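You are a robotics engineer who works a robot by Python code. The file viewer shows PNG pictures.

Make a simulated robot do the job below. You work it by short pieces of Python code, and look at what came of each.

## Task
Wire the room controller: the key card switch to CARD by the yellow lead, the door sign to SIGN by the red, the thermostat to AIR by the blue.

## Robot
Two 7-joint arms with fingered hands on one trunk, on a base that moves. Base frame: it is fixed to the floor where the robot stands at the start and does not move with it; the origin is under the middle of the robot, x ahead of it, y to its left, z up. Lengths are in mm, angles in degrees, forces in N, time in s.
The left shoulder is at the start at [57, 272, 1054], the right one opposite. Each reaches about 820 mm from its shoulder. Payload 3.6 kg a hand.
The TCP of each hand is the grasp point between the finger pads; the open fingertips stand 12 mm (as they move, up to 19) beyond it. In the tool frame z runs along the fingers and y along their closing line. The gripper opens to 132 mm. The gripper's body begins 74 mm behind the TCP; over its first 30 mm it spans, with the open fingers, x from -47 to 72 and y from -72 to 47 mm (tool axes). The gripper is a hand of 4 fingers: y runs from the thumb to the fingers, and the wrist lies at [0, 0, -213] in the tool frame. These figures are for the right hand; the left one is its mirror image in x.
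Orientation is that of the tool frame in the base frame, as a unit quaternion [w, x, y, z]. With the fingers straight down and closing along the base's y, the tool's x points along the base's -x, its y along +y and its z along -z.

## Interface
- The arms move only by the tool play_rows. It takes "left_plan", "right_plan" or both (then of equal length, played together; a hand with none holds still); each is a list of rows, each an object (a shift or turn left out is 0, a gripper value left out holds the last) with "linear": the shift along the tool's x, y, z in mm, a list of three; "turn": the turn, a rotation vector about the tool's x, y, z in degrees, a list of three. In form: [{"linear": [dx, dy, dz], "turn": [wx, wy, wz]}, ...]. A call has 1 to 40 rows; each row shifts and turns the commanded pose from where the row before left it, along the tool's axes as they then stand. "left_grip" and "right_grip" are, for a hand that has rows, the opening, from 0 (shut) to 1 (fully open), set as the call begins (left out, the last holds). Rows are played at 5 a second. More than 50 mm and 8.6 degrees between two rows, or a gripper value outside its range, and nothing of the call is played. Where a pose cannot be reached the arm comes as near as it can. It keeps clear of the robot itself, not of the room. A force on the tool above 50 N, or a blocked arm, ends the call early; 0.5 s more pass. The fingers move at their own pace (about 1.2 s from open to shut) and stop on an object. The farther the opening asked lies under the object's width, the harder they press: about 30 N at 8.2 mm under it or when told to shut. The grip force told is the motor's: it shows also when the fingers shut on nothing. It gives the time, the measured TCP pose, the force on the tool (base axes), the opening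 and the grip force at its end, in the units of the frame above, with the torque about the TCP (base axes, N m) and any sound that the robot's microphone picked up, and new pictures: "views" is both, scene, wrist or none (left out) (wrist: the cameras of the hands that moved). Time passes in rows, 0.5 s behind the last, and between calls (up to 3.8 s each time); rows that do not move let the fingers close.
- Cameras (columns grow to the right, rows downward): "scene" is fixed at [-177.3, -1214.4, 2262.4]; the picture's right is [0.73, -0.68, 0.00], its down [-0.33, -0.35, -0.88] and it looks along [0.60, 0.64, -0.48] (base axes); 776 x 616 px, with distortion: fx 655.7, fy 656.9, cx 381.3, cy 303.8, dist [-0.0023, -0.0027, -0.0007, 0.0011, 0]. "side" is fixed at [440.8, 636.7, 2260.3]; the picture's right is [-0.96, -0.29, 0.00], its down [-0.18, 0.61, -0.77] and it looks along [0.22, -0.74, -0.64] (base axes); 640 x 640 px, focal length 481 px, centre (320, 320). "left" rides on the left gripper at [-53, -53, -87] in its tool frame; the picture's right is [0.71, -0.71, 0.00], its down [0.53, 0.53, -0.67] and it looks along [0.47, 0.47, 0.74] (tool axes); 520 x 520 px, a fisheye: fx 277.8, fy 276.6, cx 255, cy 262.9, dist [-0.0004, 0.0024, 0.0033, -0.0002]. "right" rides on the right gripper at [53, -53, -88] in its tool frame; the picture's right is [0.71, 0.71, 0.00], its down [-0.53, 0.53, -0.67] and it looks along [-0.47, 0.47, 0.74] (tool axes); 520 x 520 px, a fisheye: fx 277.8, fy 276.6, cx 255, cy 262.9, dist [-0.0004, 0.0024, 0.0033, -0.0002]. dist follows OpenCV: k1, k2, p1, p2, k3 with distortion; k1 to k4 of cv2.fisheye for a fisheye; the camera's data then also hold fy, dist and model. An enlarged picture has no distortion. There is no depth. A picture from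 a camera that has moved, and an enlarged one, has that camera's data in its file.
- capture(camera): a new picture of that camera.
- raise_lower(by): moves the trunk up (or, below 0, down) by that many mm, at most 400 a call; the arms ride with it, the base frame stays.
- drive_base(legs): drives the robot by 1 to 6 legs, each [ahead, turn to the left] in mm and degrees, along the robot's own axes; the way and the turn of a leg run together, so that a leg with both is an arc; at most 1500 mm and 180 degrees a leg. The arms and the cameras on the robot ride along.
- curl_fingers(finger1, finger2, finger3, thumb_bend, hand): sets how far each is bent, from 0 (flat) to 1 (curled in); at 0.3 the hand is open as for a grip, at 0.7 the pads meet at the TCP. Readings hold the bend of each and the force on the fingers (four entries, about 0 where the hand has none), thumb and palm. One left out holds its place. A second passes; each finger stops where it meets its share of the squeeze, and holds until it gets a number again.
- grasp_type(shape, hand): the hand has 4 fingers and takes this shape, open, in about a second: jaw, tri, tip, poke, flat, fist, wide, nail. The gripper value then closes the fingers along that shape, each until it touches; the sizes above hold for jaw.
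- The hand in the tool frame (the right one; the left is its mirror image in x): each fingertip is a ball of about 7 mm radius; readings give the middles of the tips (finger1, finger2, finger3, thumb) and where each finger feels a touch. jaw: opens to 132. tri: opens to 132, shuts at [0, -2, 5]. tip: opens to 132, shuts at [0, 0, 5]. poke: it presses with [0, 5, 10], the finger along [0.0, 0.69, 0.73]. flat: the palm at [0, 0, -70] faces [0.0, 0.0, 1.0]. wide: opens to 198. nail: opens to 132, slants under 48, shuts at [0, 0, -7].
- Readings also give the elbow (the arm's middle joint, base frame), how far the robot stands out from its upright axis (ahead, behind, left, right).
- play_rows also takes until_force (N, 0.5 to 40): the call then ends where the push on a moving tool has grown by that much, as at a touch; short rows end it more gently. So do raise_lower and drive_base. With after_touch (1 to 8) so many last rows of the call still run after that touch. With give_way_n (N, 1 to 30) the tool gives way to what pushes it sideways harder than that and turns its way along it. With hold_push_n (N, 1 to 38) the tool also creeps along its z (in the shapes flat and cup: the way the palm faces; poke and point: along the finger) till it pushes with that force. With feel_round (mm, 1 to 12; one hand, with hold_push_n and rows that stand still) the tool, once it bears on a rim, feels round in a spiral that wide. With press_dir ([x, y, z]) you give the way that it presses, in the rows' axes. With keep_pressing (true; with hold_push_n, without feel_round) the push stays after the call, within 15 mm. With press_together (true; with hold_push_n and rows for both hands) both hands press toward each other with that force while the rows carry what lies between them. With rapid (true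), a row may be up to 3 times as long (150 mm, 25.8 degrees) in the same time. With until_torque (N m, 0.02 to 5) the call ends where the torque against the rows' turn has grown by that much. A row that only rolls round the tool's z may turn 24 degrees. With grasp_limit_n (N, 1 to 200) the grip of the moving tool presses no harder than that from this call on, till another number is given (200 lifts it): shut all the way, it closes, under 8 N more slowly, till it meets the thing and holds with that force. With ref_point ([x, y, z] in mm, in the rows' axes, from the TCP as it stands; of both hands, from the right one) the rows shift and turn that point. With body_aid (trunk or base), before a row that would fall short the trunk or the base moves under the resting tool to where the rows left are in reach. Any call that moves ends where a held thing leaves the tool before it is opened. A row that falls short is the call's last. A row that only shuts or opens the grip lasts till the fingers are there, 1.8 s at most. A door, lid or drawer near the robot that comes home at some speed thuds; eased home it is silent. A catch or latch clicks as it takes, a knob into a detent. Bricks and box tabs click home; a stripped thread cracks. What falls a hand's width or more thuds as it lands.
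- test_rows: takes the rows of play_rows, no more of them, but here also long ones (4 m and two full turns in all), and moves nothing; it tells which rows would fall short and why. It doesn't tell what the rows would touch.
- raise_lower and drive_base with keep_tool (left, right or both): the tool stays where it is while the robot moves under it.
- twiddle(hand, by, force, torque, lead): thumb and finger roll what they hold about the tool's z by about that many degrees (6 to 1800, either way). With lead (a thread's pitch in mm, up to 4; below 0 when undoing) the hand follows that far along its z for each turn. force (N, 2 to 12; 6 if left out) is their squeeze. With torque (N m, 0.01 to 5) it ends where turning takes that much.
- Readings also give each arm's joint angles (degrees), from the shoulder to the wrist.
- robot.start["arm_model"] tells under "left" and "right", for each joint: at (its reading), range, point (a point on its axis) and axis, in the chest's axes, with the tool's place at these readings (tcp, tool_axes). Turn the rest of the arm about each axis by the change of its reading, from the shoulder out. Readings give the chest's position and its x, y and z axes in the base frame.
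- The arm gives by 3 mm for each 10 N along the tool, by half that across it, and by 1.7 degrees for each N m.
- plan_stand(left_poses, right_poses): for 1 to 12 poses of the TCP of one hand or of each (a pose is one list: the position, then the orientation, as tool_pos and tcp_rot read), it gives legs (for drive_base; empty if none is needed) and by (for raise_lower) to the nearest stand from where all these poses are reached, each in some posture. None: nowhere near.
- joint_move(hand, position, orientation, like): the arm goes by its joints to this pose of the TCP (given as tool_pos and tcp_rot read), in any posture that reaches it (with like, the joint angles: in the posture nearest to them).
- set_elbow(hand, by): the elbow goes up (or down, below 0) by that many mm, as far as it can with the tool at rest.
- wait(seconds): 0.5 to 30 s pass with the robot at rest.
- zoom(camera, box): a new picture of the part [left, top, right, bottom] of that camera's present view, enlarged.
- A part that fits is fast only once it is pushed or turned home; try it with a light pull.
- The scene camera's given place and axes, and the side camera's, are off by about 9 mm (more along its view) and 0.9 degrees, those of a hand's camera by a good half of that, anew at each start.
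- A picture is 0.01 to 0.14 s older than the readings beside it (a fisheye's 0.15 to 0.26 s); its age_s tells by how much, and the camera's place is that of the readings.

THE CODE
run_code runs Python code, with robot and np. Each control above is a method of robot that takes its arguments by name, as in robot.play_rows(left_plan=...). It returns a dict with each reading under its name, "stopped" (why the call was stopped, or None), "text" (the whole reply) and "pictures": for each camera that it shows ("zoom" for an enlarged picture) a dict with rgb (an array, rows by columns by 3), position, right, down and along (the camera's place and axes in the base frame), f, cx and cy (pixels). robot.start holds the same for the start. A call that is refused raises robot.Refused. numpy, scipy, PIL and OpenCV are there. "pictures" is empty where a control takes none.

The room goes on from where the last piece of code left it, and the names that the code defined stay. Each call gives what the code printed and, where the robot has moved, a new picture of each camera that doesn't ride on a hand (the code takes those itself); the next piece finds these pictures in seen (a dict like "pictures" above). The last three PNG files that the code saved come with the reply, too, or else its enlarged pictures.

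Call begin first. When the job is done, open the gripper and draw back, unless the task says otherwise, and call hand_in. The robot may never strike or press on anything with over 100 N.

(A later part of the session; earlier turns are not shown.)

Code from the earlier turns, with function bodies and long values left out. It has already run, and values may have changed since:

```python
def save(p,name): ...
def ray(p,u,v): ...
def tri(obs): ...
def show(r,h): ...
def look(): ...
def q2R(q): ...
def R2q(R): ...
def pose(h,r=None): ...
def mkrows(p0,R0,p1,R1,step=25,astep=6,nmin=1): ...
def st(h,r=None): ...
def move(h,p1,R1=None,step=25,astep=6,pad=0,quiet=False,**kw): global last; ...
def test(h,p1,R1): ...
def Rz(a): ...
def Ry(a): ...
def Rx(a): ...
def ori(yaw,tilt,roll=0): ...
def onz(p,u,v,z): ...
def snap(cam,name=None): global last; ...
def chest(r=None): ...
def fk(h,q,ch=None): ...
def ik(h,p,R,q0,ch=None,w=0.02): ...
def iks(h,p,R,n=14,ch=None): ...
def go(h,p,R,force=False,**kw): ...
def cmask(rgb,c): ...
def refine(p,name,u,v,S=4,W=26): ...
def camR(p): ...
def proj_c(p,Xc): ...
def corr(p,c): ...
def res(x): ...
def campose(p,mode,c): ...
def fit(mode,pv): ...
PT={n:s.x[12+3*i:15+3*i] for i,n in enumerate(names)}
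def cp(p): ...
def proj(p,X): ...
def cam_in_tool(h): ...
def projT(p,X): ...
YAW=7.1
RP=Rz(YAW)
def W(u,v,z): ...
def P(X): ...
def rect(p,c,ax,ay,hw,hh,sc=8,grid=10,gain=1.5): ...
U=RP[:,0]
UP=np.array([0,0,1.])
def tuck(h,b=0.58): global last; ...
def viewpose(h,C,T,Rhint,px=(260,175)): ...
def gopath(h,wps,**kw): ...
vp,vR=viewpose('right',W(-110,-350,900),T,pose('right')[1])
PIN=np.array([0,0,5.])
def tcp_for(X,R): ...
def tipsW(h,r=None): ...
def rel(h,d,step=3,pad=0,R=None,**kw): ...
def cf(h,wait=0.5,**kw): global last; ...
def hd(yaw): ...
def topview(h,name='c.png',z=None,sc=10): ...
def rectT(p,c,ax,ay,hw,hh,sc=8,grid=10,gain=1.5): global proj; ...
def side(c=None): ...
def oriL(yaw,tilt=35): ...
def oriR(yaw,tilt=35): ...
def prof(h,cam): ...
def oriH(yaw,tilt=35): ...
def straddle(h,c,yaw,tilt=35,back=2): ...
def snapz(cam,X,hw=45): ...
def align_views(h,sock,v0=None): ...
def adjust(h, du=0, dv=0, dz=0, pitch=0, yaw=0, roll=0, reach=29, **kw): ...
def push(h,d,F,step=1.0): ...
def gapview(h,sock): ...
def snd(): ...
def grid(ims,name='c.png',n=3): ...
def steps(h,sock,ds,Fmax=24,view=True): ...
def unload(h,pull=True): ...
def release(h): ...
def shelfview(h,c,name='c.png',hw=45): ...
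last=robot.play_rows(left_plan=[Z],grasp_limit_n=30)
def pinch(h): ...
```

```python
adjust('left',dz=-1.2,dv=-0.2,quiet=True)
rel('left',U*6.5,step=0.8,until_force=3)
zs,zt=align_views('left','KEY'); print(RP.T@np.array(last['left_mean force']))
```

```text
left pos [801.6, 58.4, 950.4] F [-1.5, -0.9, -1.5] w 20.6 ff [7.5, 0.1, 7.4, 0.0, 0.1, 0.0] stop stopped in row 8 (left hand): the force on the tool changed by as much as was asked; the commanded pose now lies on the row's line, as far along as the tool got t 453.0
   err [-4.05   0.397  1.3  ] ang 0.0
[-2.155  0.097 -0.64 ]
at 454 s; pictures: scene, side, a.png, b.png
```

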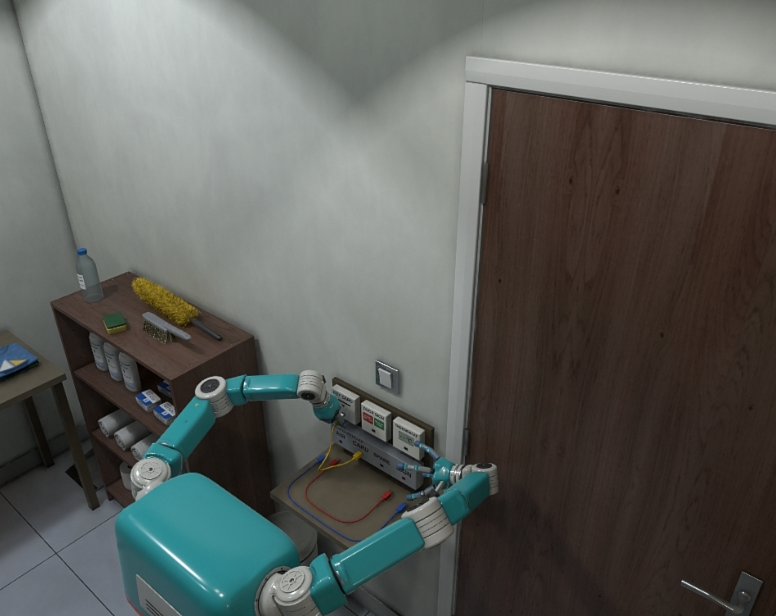

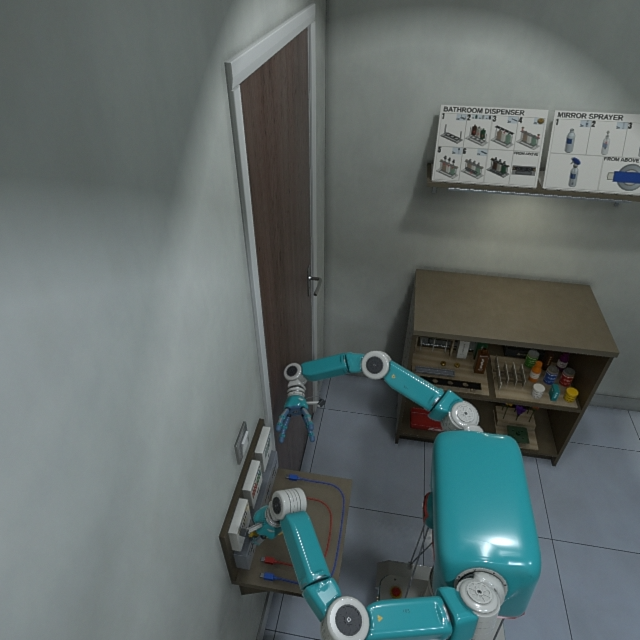

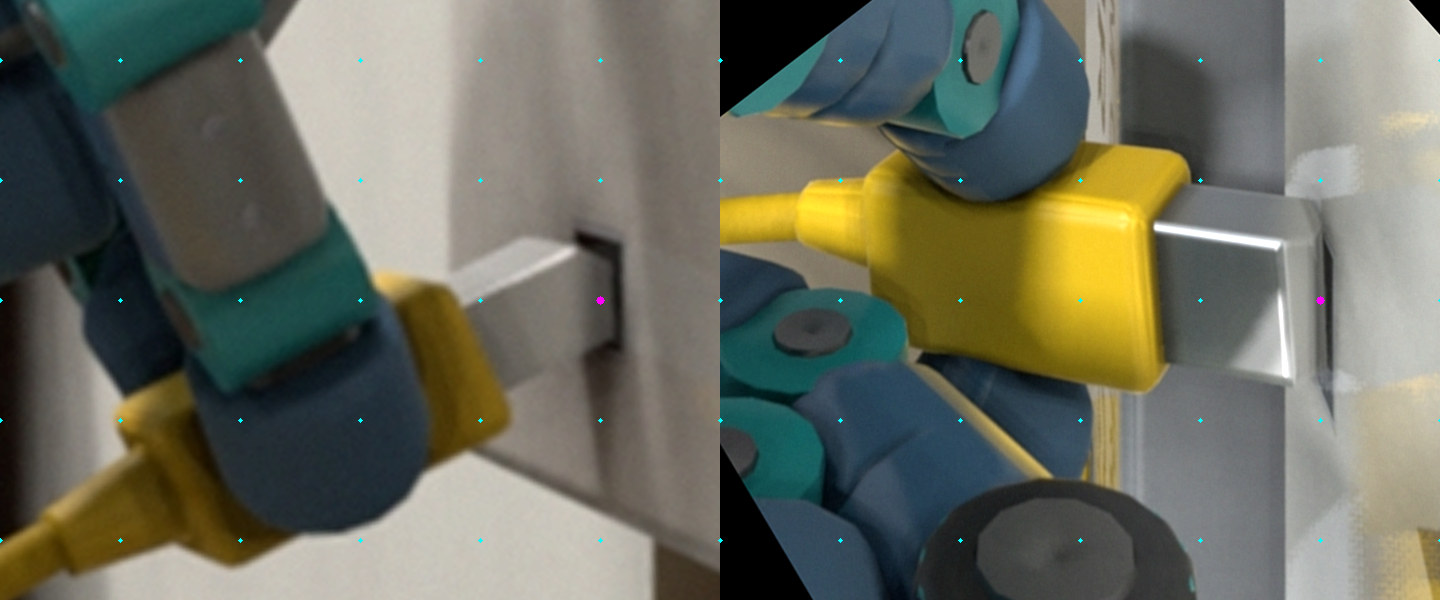

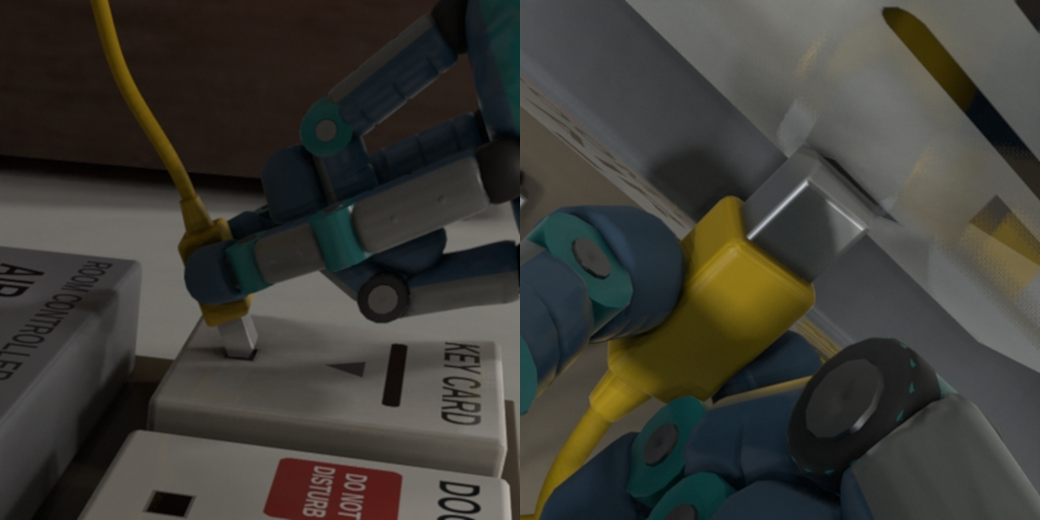

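```python
adjust('left',du=-2,quiet=True)
adjust('left',dv=-2.1,dz=0.3,quiet=True)
rel('left',U*6,step=0.8,until_force=2.5)
zs,zt=align_views('left','KEY'); print(RP.T@np.array(last['left_mean force']))
```

```text
left pos [802.8, 55.9, 951.5] F [-1.7, -0.4, -0.6] w 20.9 ff [8.2, 0.0, 7.4, 0.1, 0.1, 0.1] stop stopped in row 6 (left hand): the force on the tool changed by as much as was asked; the commanded pose now lies on the row's line, as far along as the tool got t 457.6
   err [-3.754 -0.442 -0.1  ] ang 0.0
[-0.546  0.471 -0.34 ]
at 460 s; pictures: scene, side, a.png, b.png
```

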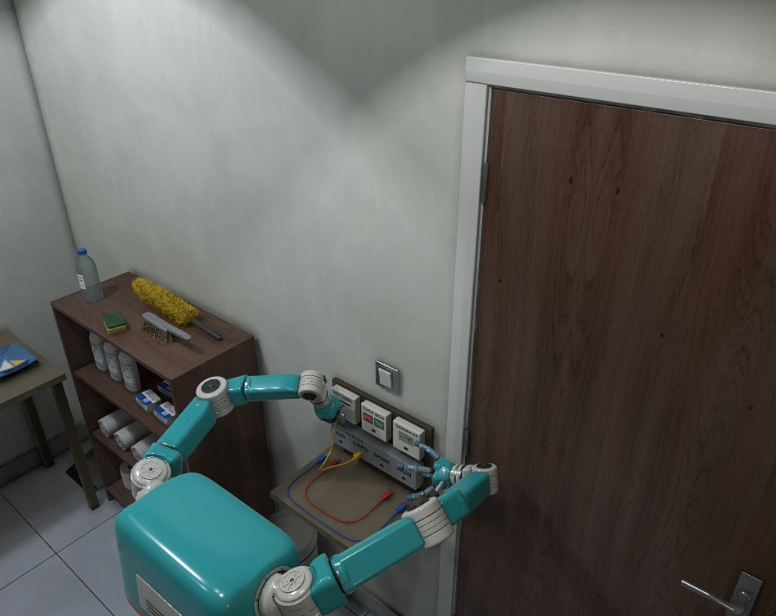

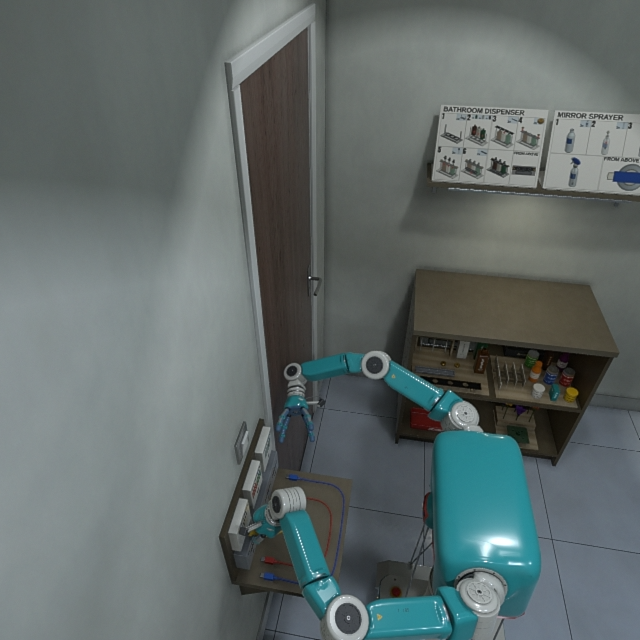

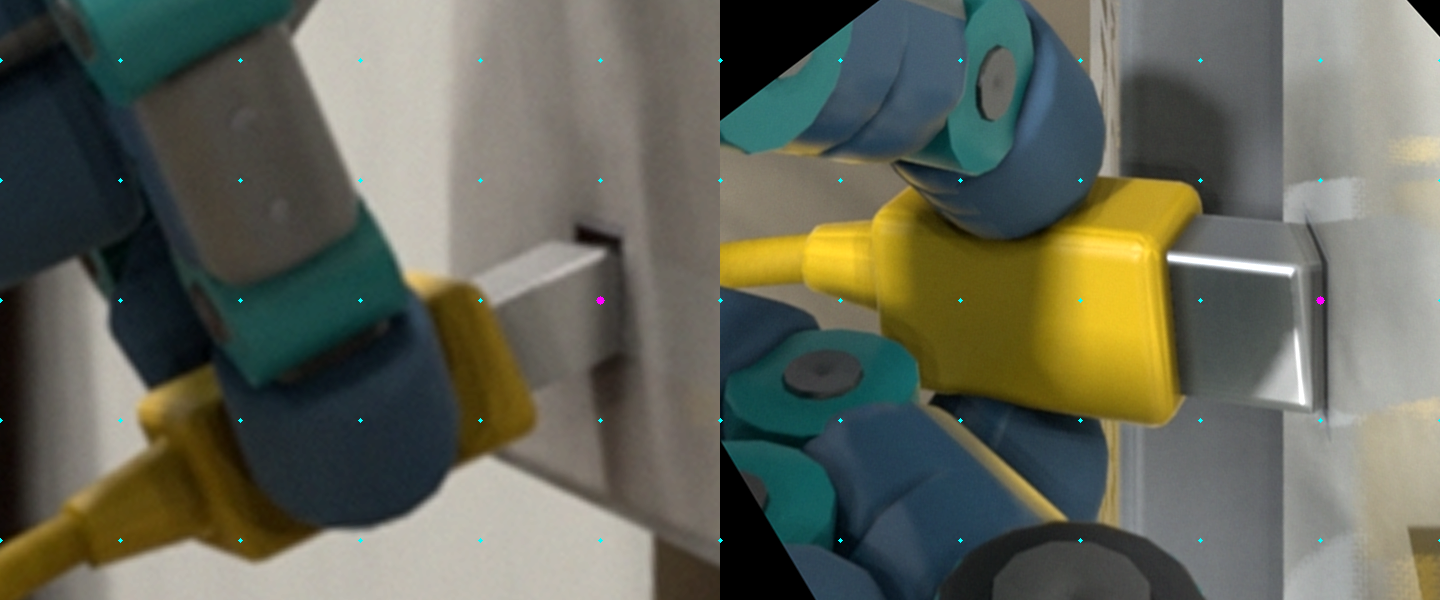

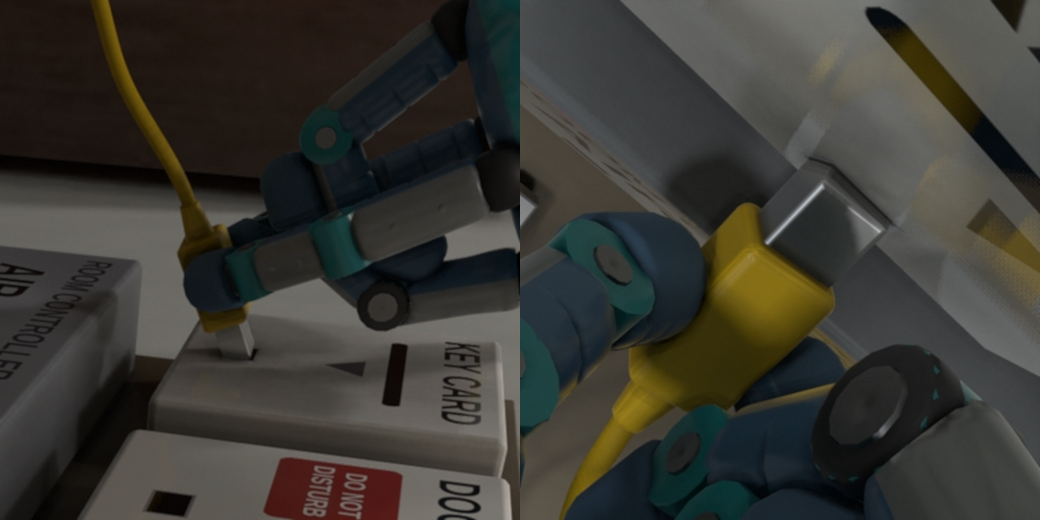

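```python
ims=[]
for du,dz in [(2,2),(1.5,2),(1.2,2.5)]:
    adjust('left',du=du,dz=dz,step=0.8,pad=2,quiet=True); print(RP.T@np.array(last['left_mean force']),last['left_fingertips'])
    S=PT['KEY']; ims.append(rect(snapz('right',S-U*22,45),S,U,-UP,50,25,10,gain=1.6)[:,:600])
grid(ims)
```

```text
[-2.293 -0.128 -0.42 ] [[-11.9, 0.6, 7.7], [-0.5, -15.8, -47.8], [13.4, 0.1, 9.6], [0.1, 16.5, -22.0]]
[-6.026  0.327 -1.03 ] [[-11.9, 0.6, 7.7], [0.3, -16.9, -49.1], [13.4, 0.1, 9.6], [-0.2, 17.2, -21.1]]
[-6.268  0.488 -1.28 ] [[-11.2, 0.0, 8.4], [-0.1, -16.3, -49.4], [13.4, 0.1, 9.6], [-0.1, 16.3, -21.3]]
at 466 s; pictures: scene, side, c.png
```

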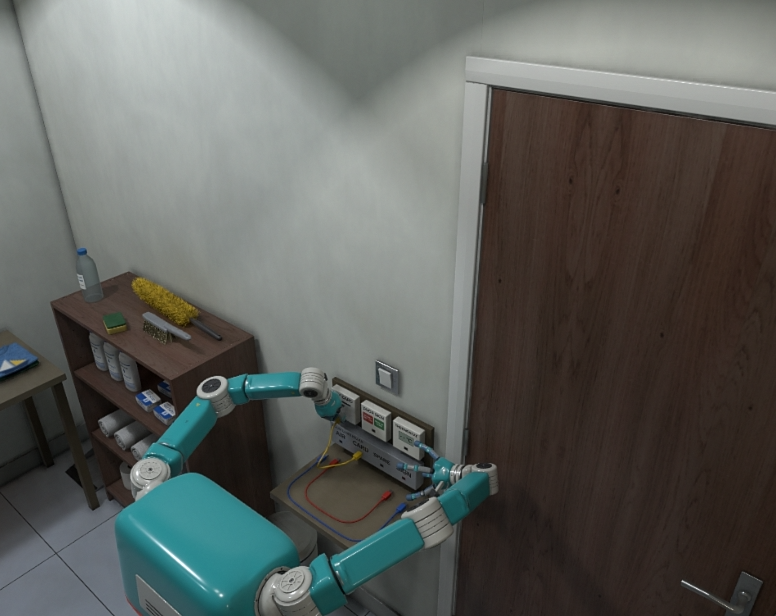

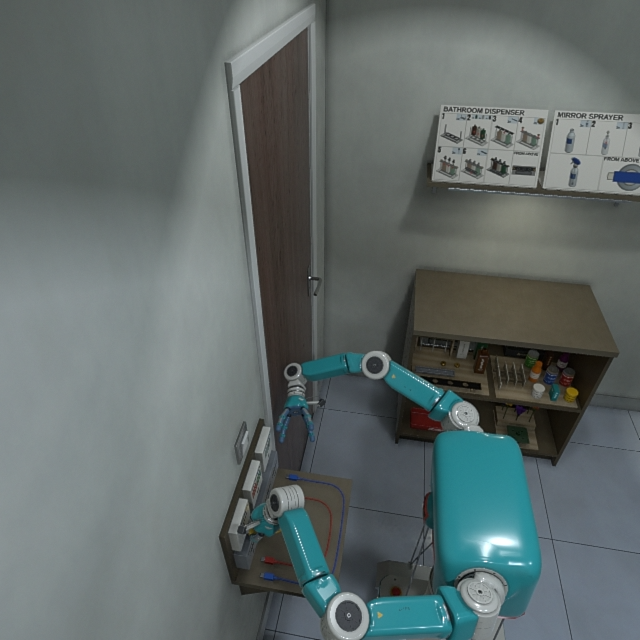

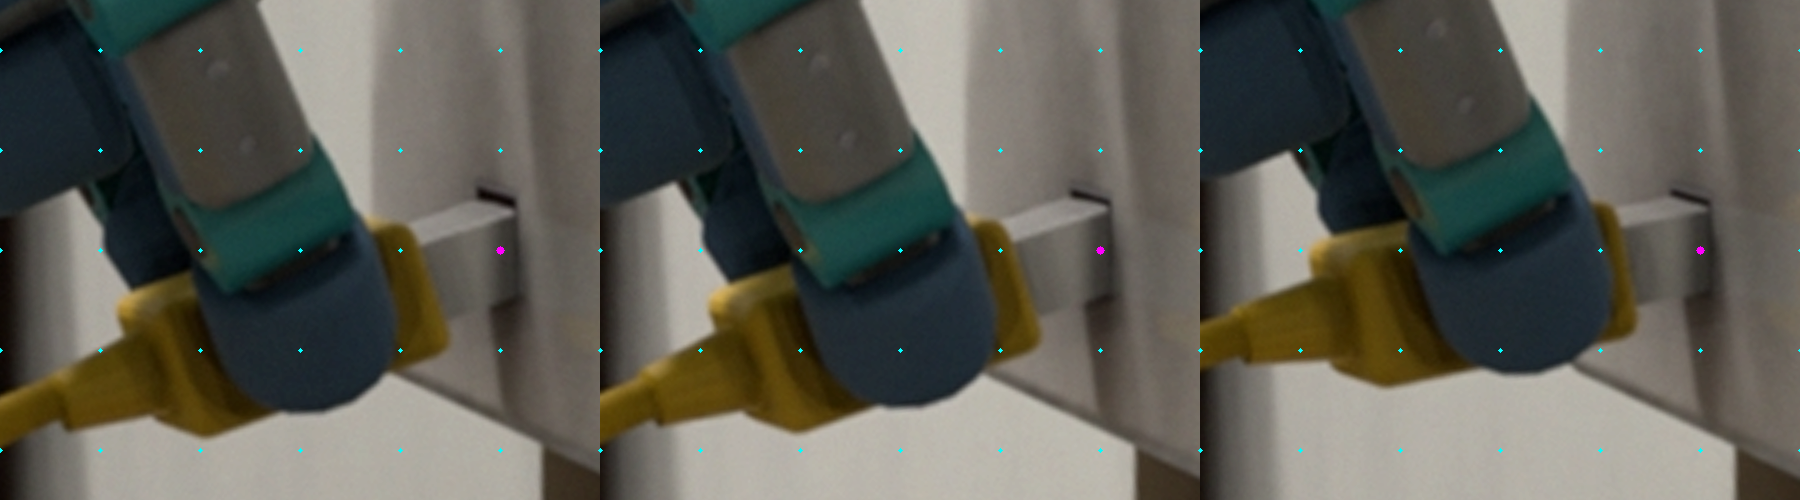

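```python
ims=[]
for du,dz,pt in [(0,2.2,0),(0,1.8,0),(0,0,7)]:
    adjust('left',du=du,dz=dz,pitch=pt,reach=2,step=0.8,pad=2,quiet=True); print(RP.T@np.array(last['left_mean force']),last['left_fingertips'])
    S=PT['KEY']; ims.append(rect(snapz('right',S-U*22,45),S,U,-UP,50,25,10,gain=1.6)[:,:600])
grid(ims); zs,zt=align_views('left','KEY')
```

```text
[-5.451 -0.561 -0.53 ] [[-11.2, 0.0, 8.4], [0.5, -16.2, -47.3], [13.4, 0.1, 9.6], [0.0, 17.7, -21.1]]
[-3.31  -0.041 -1.64 ] [[-11.2, 0.0, 8.4], [-0.3, -17.7, -49.2], [13.4, 0.1, 9.6], [0.0, 17.8, -21.1]]
[-2.505  1.007 -0.99 ] [[-12.1, 0.1, 8.1], [0.5, -17.2, -48.9], [13.4, 0.1, 9.6], [-0.9, 17.0, -20.6]]
at 472 s; pictures: scene, side, c.png, a.png, b.png
```

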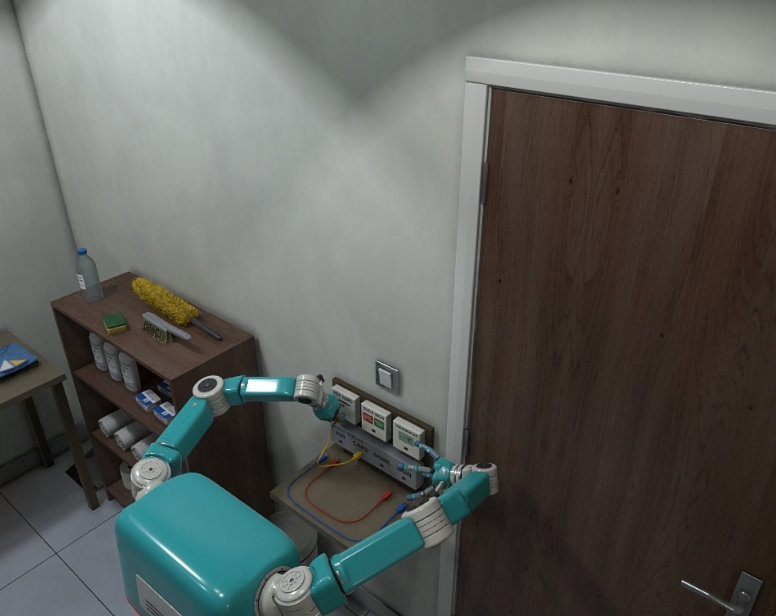

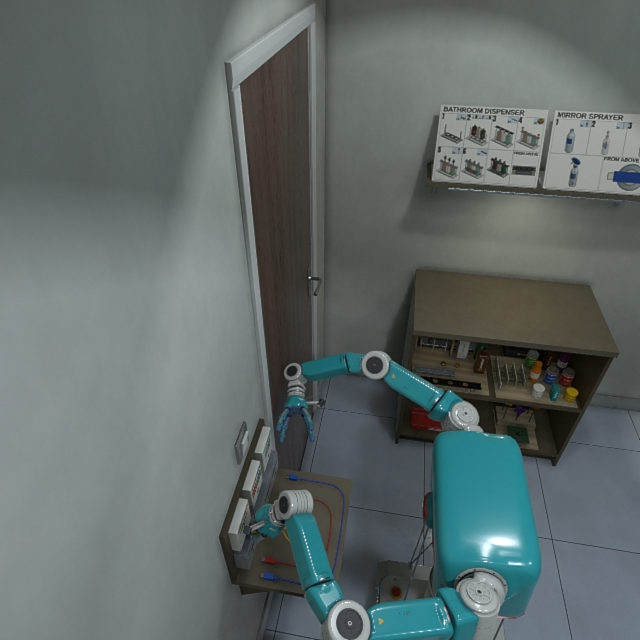

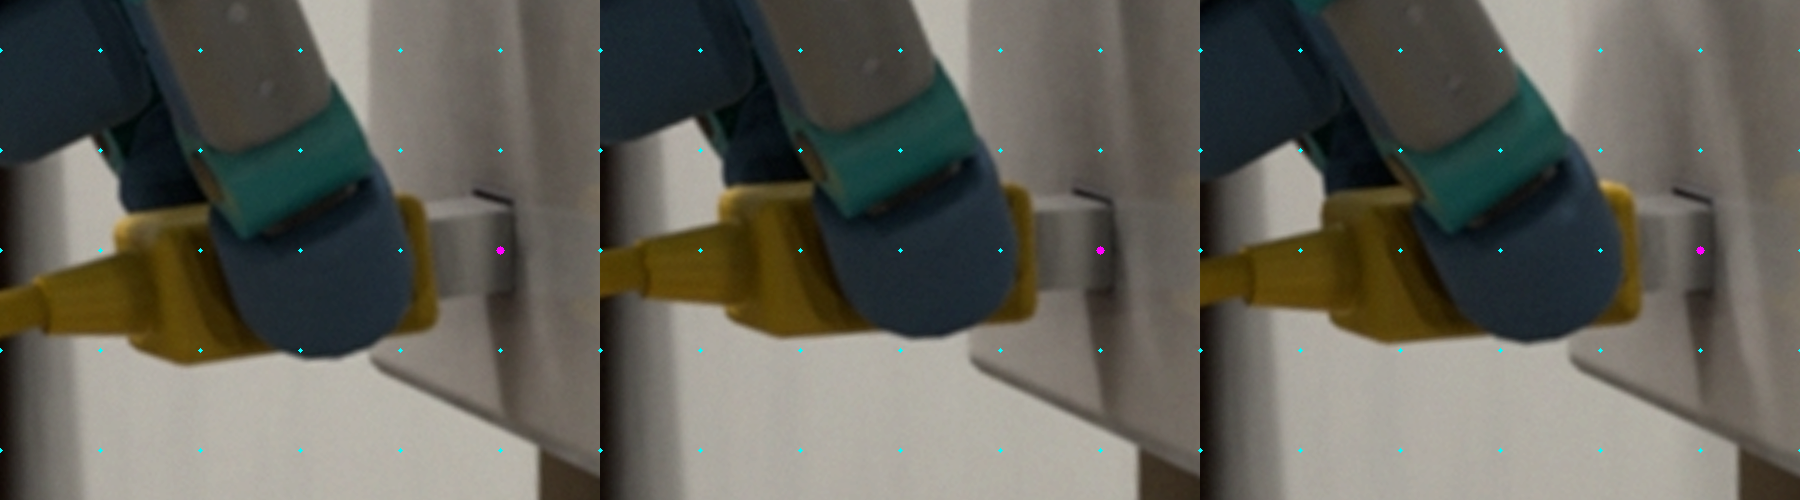

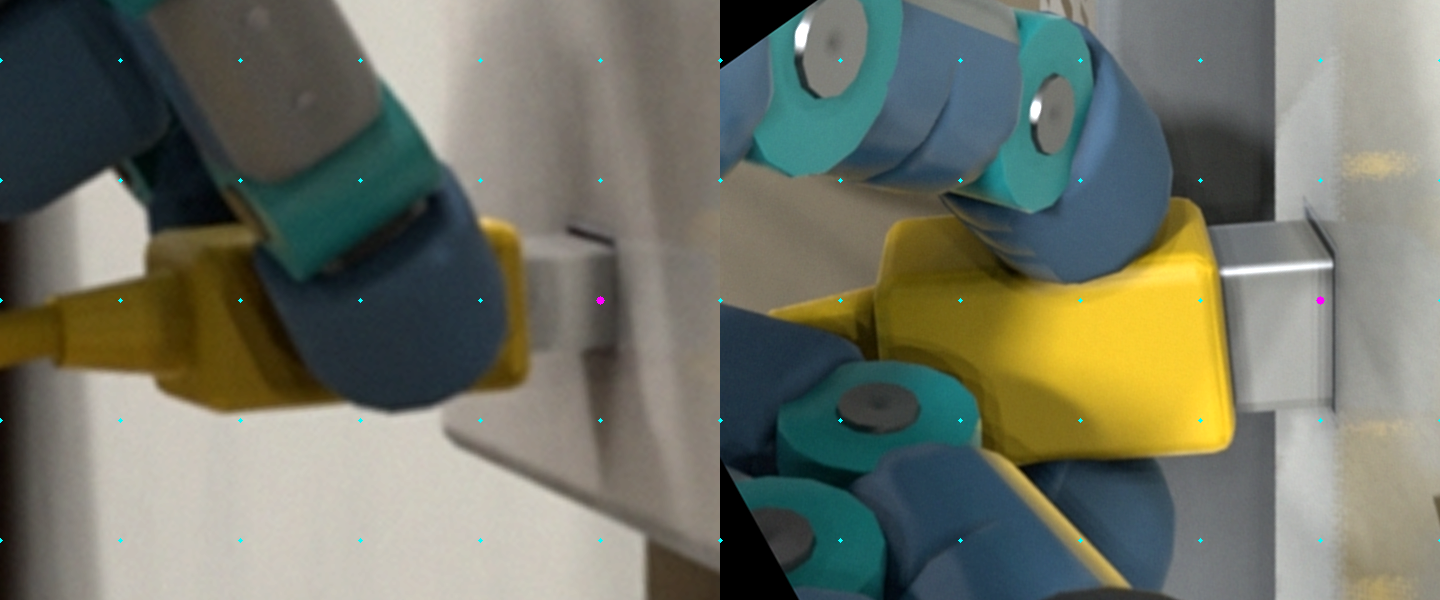

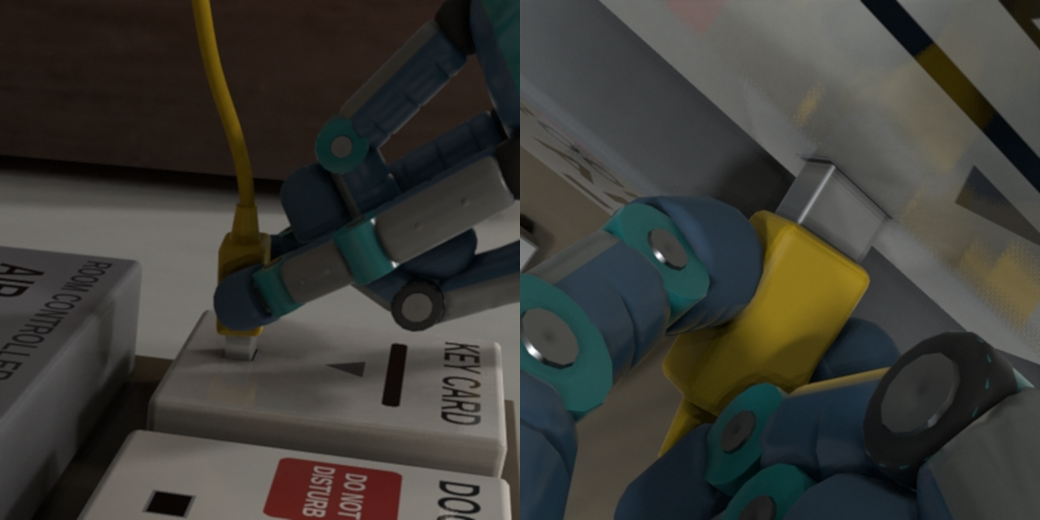

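```python
adjust('left',dv=1.8,dz=1.0,step=0.8,pad=2,quiet=True); print(RP.T@np.array(last['left_mean force']))
steps('left','KEY',[2,2],Fmax=6,view=False)
zs,zt=align_views('left','KEY')
```

```text
[-2.207 -0.975 -1.34 ]
0 [-4.3 -0.9 -1.4] [-10.1  82.  957.9] [-10.9   0.2   7.7] [13.4  0.1  9.6] [7.0, 0.0, 7.7, 0.1, 0.0, 0.1] []
at 476 s; pictures: scene, side, a.png, b.png
```

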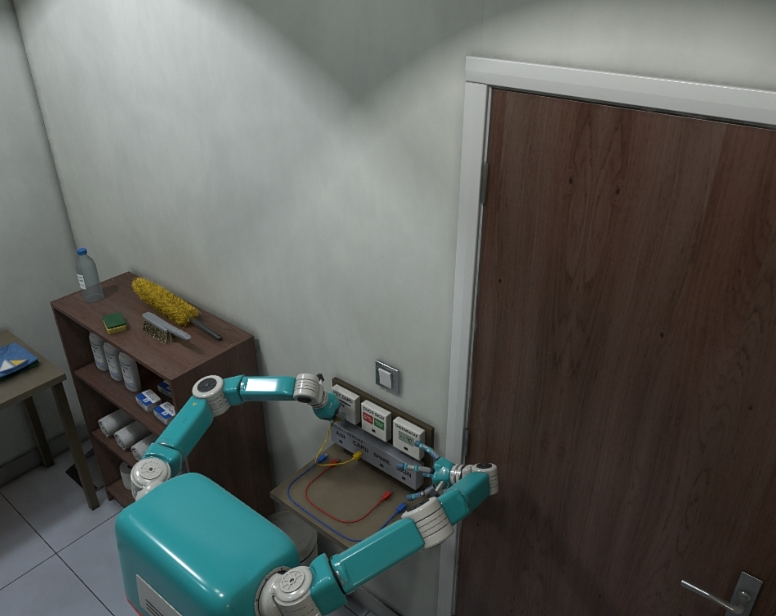

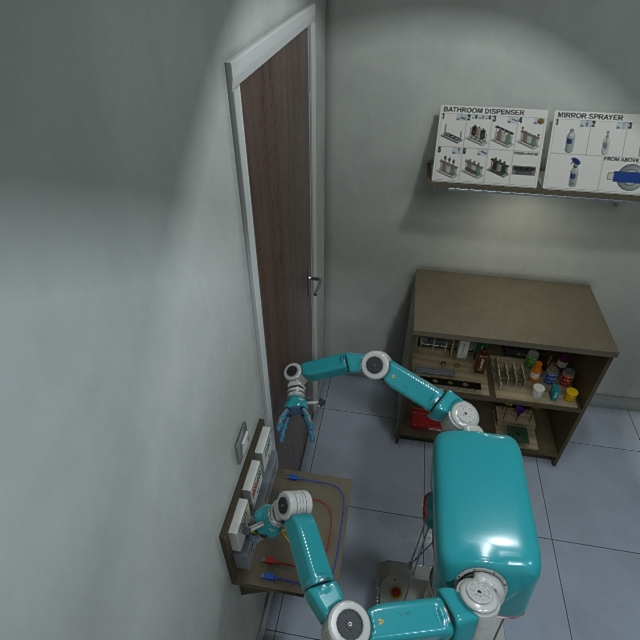

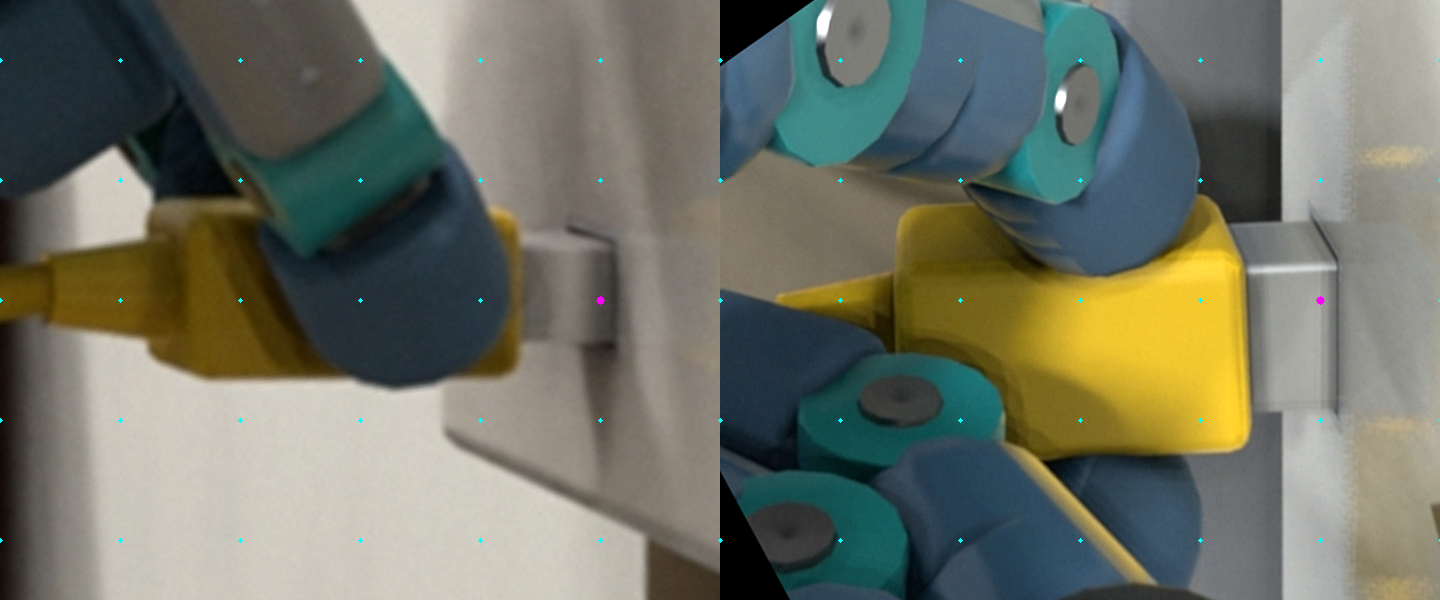

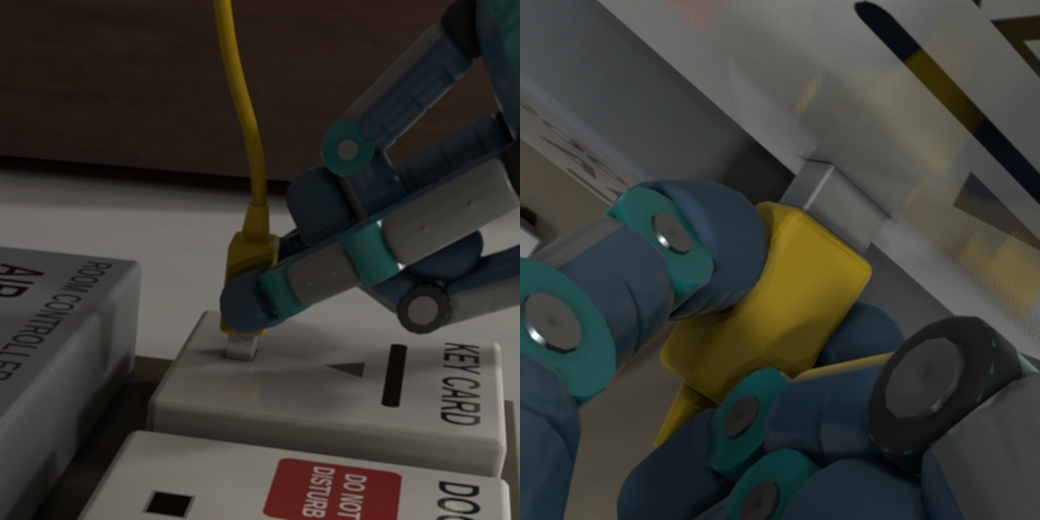

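```python
adjust('left',dz=-0.4,dv=-0.3,quiet=True,grasp_limit_n=60)
cf('left',finger1=0.705,finger3=0.705,wait=0.7); print(RP.T@np.array(last['left_mean force']))
def steps(h,sock,ds,Fmax=24,view=True,spread=21,stopsnap=False):
    ims=[]; snapped=False
    for k,d in enumerate(ds):
        rel(h,U*d,step=0.75,pad=2,quiet=True); s_=snd()
        F=RP.T@np.array(last[h+'_mean force']); t=np.array(last[h+'_fingertips'])
        print(k,F.round(1),P(pose(h)[0]+pose(h)[1]@PIN).round(1),t[0],t[2],last[h+'_finger forces'],s_)
        if view: ims.append(gapview(h,sock))
        if F[0]<-Fmax or abs(F[2])>7 or abs(F[1])>7 or abs(t[0,0]-t[2,0])>spread: break
        if snapped and stopsnap: break
        if s_: snapped=True
    if view: grid(ims)
steps('left','KEY',[1.5,1.5,1.5],Fmax=12,spread=30)
```

```text
{'finger1': 0.705, 'finger3': 0.705} [0.65, 1.0, 0.65, 0.9] [[-12.3, -0.2, 8.6], [-0.2, -15.7, -48.9], [12.8, 0.0, 8.3], [0.4, 16.7, -20.7]] [4.5, 0.0, 3.3, 0.1, 0.0, 0.1]
[-1.     1.112  0.12 ]
0 [-2.1  1.   0.4] [ -6.7  82.9 957.3] [-12.3  -0.2   8.6] [12.8  0.   8.3] [4.6, 0.0, 3.8, 0.1, 0.0, 0.0] []
1 [-3.3  0.4  0. ] [ -5.8  83.2 957.7] [-12.3  -0.2   8.6] [12.8  0.   8.3] [4.4, 0.1, 4.1, 0.0, 0.1, 0.0] []
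2 [-3.9  0.3  0.4] [ -4.6  82.4 957. ] [-12.3  -0.2   8.6] [12.8 -0.7  6.6] [5.0, 0.0, 4.2, 0.0, 0.1, 0.0] []
at 487 s; pictures: scene, side, c.png
```

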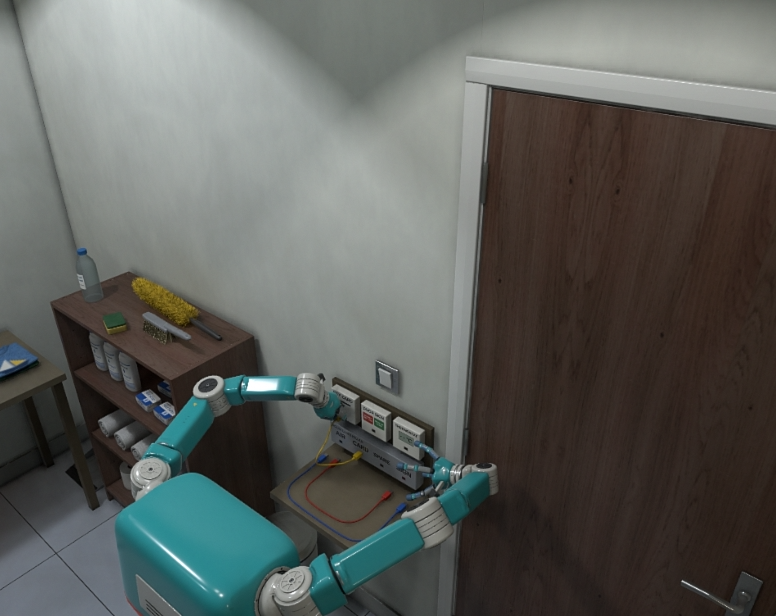

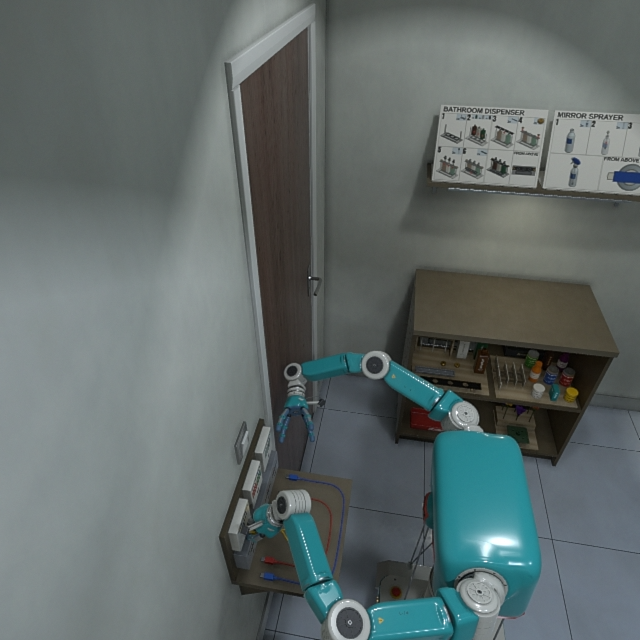

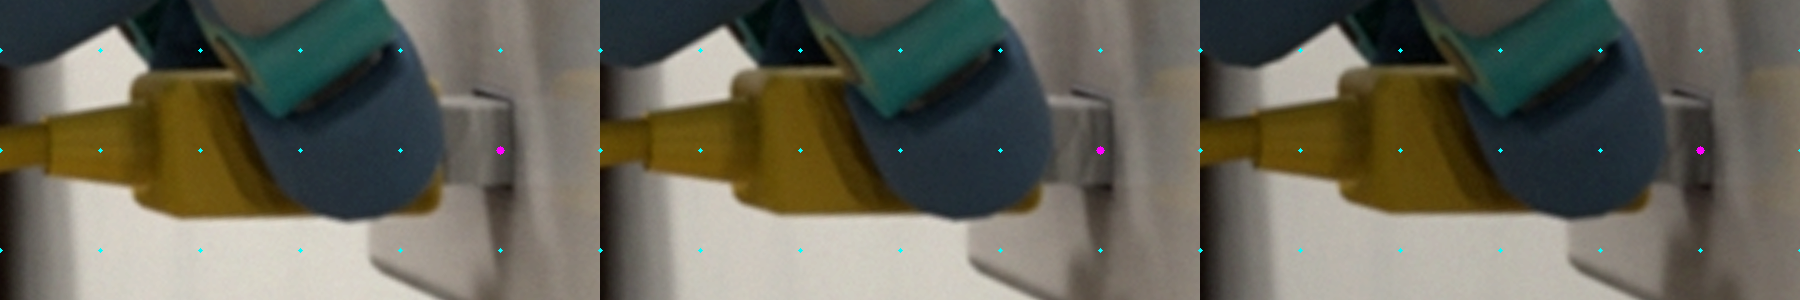

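```python
rel('left',-U*0.7,pad=1,quiet=True)
cf('left',finger1=0.63,finger3=0.63,wait=1)
R2=oriH(YAW)
move('left',tcp_for(W(-33,82,952),R2),R2,step=4,pad=1)
zs,zt=align_views('left','KEY')
```

```text
{'finger1': 0.63, 'finger3': 0.63} [0.63, 1.0, 0.63, 0.91] [[-18.6, 0.5, 6.4], [-0.2, -15.7, -48.9], [18.1, -0.5, 5.8], [0.3, 17.9, -21.7]] [0.0, 0.0, 0.0, 0.0, 0.1, 0.0]
left pos [786.8, 54.7, 955.7] F [0.0, -0.9, 0.2] w 22.4 ff [0.0, 0.0, 0.0, 0.0, 0.0, 0.1] stop None t 492.0
   err [ 2.776 -0.397 -0.396] ang 0.6
at 493 s; pictures: scene, side, a.png, b.png
```

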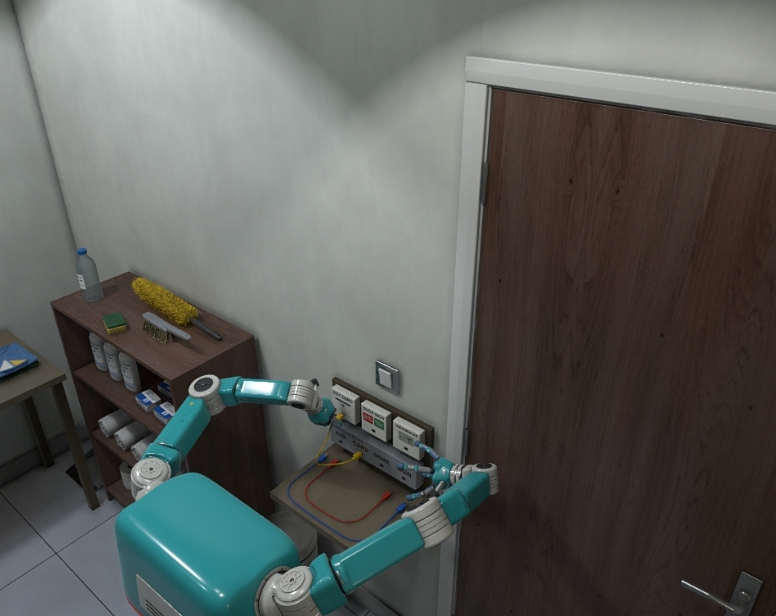

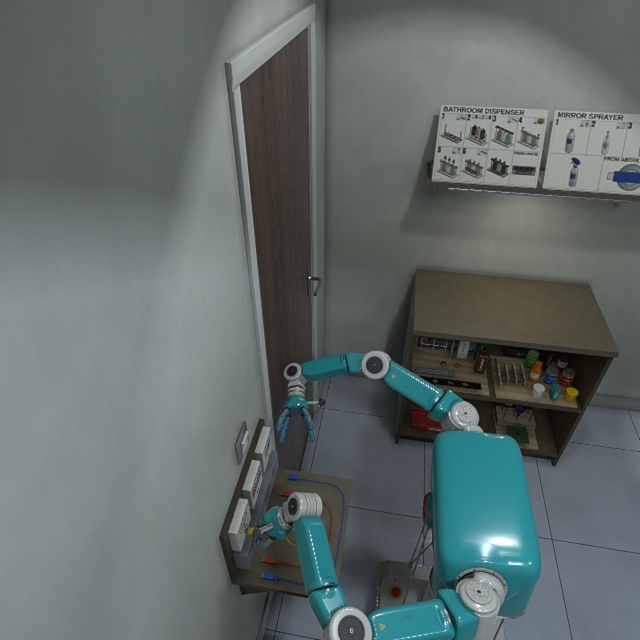

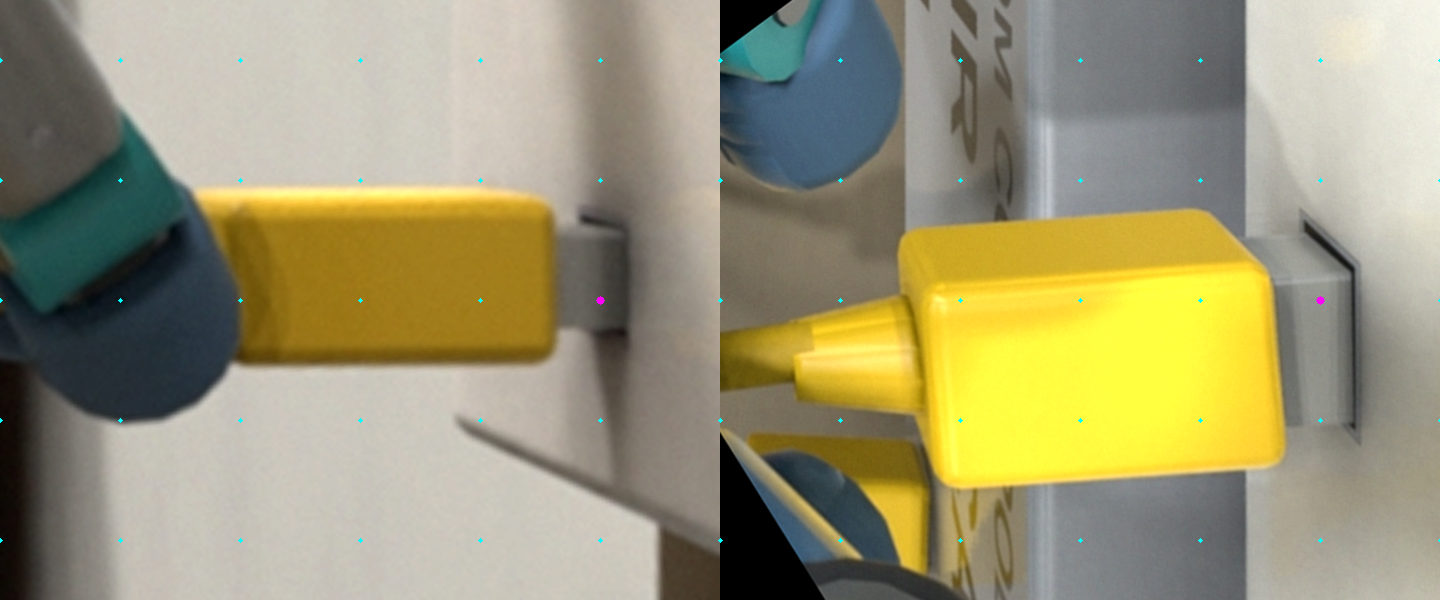

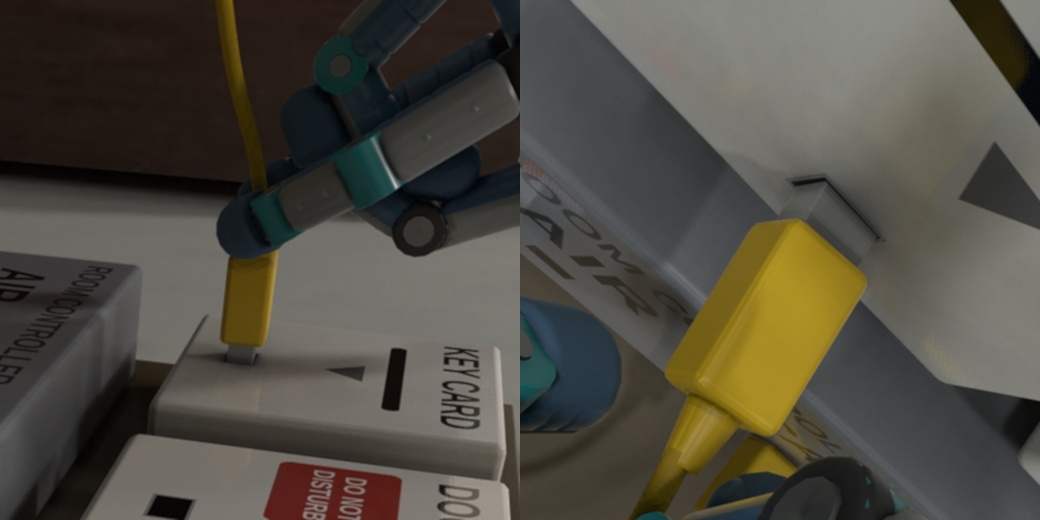

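```python
adjust('left',dz=0.5,dv=-0.7,quiet=True)
cf('left',finger1=0.68,finger3=0.68)
cf('left',finger1=0.705,finger3=0.705,wait=0.7)
steps('left','KEY',[3,2.5,2,2,2,2,1.5,1.5,1.5,1.5,1.5,1.5],Fmax=18,stopsnap=True)
```

```text
{'finger1': 0.68, 'finger3': 0.68} [0.68, 1.0, 0.67, 0.91] [[-9.8, 0.0, 5.4], [-0.2, -15.7, -48.9], [9.1, 1.0, 5.1], [0.5, 17.8, -22.5]] [0.0, 0.0, 0.2, 0.0, 0.0, 0.1]
{'finger1': 0.705, 'finger3': 0.705} [0.69, 1.0, 0.68, 0.91] [[-6.9, 0.2, 6.7], [-0.2, -15.7, -48.9], [8.6, 0.0, 6.0], [1.0, 17.1, -21.8]] [3.2, 0.0, 3.3, 0.0, 0.0, 0.1]
0 [-4.3  0.1  0.4] [-31.4  80.5 954. ] [-7.   0.2  6.2] [8.6 0.  6. ] [3.8, 0.1, 3.6, 0.0, 0.0, 0.0] []
1 [-7.4 -0.4 -0.1] [-29.3  80.5 951.4] [-7.   0.2  6.2] [8.6 0.  6. ] [4.2, 0.0, 4.0, 0.0, 0.0, 0.1] []
2 [-10.1  -0.4  -0.1] [-28.4  82.2 951.7] [-6.9  0.   5.4] [ 9.2 -0.7  5.8] [4.9, 0.0, 4.6, 0.1, 0.0, 0.0] []
3 [-9.7 -0.6 -0. ] [-27.   81.4 951.3] [-7.9 -0.1  6.2] [7.8 0.4 5.3] [10.8, 0.0, 4.0, 0.1, 0.0, 0.0] []
4 [-7.6  1.9 -0.1] [-23.2  80.6 950.8] [-7.4 -0.3  4.7] [8.7 0.4 8.3] [9.5, 0.1, 4.2, 0.0, 0.0, 0.1] []
5 [-9.8  0.4  0.1] [-23.3  80.3 951.9] [-7.  -0.3  6.4] [7.3 0.2 4.2] [12.6, 0.0, 2.6, 0.1, 0.0, 0.0] ['heard: snap']
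6 [-14.1   0.7   0. ] [-22.8  80.3 952.2] [-9.3  0.7  5.7] [ 4.9 -0.2  6.6] [10.7, 0.0, 8.7, 0.1, 0.0, 0.1] []
at 509 s; pictures: scene, side, c.png
```

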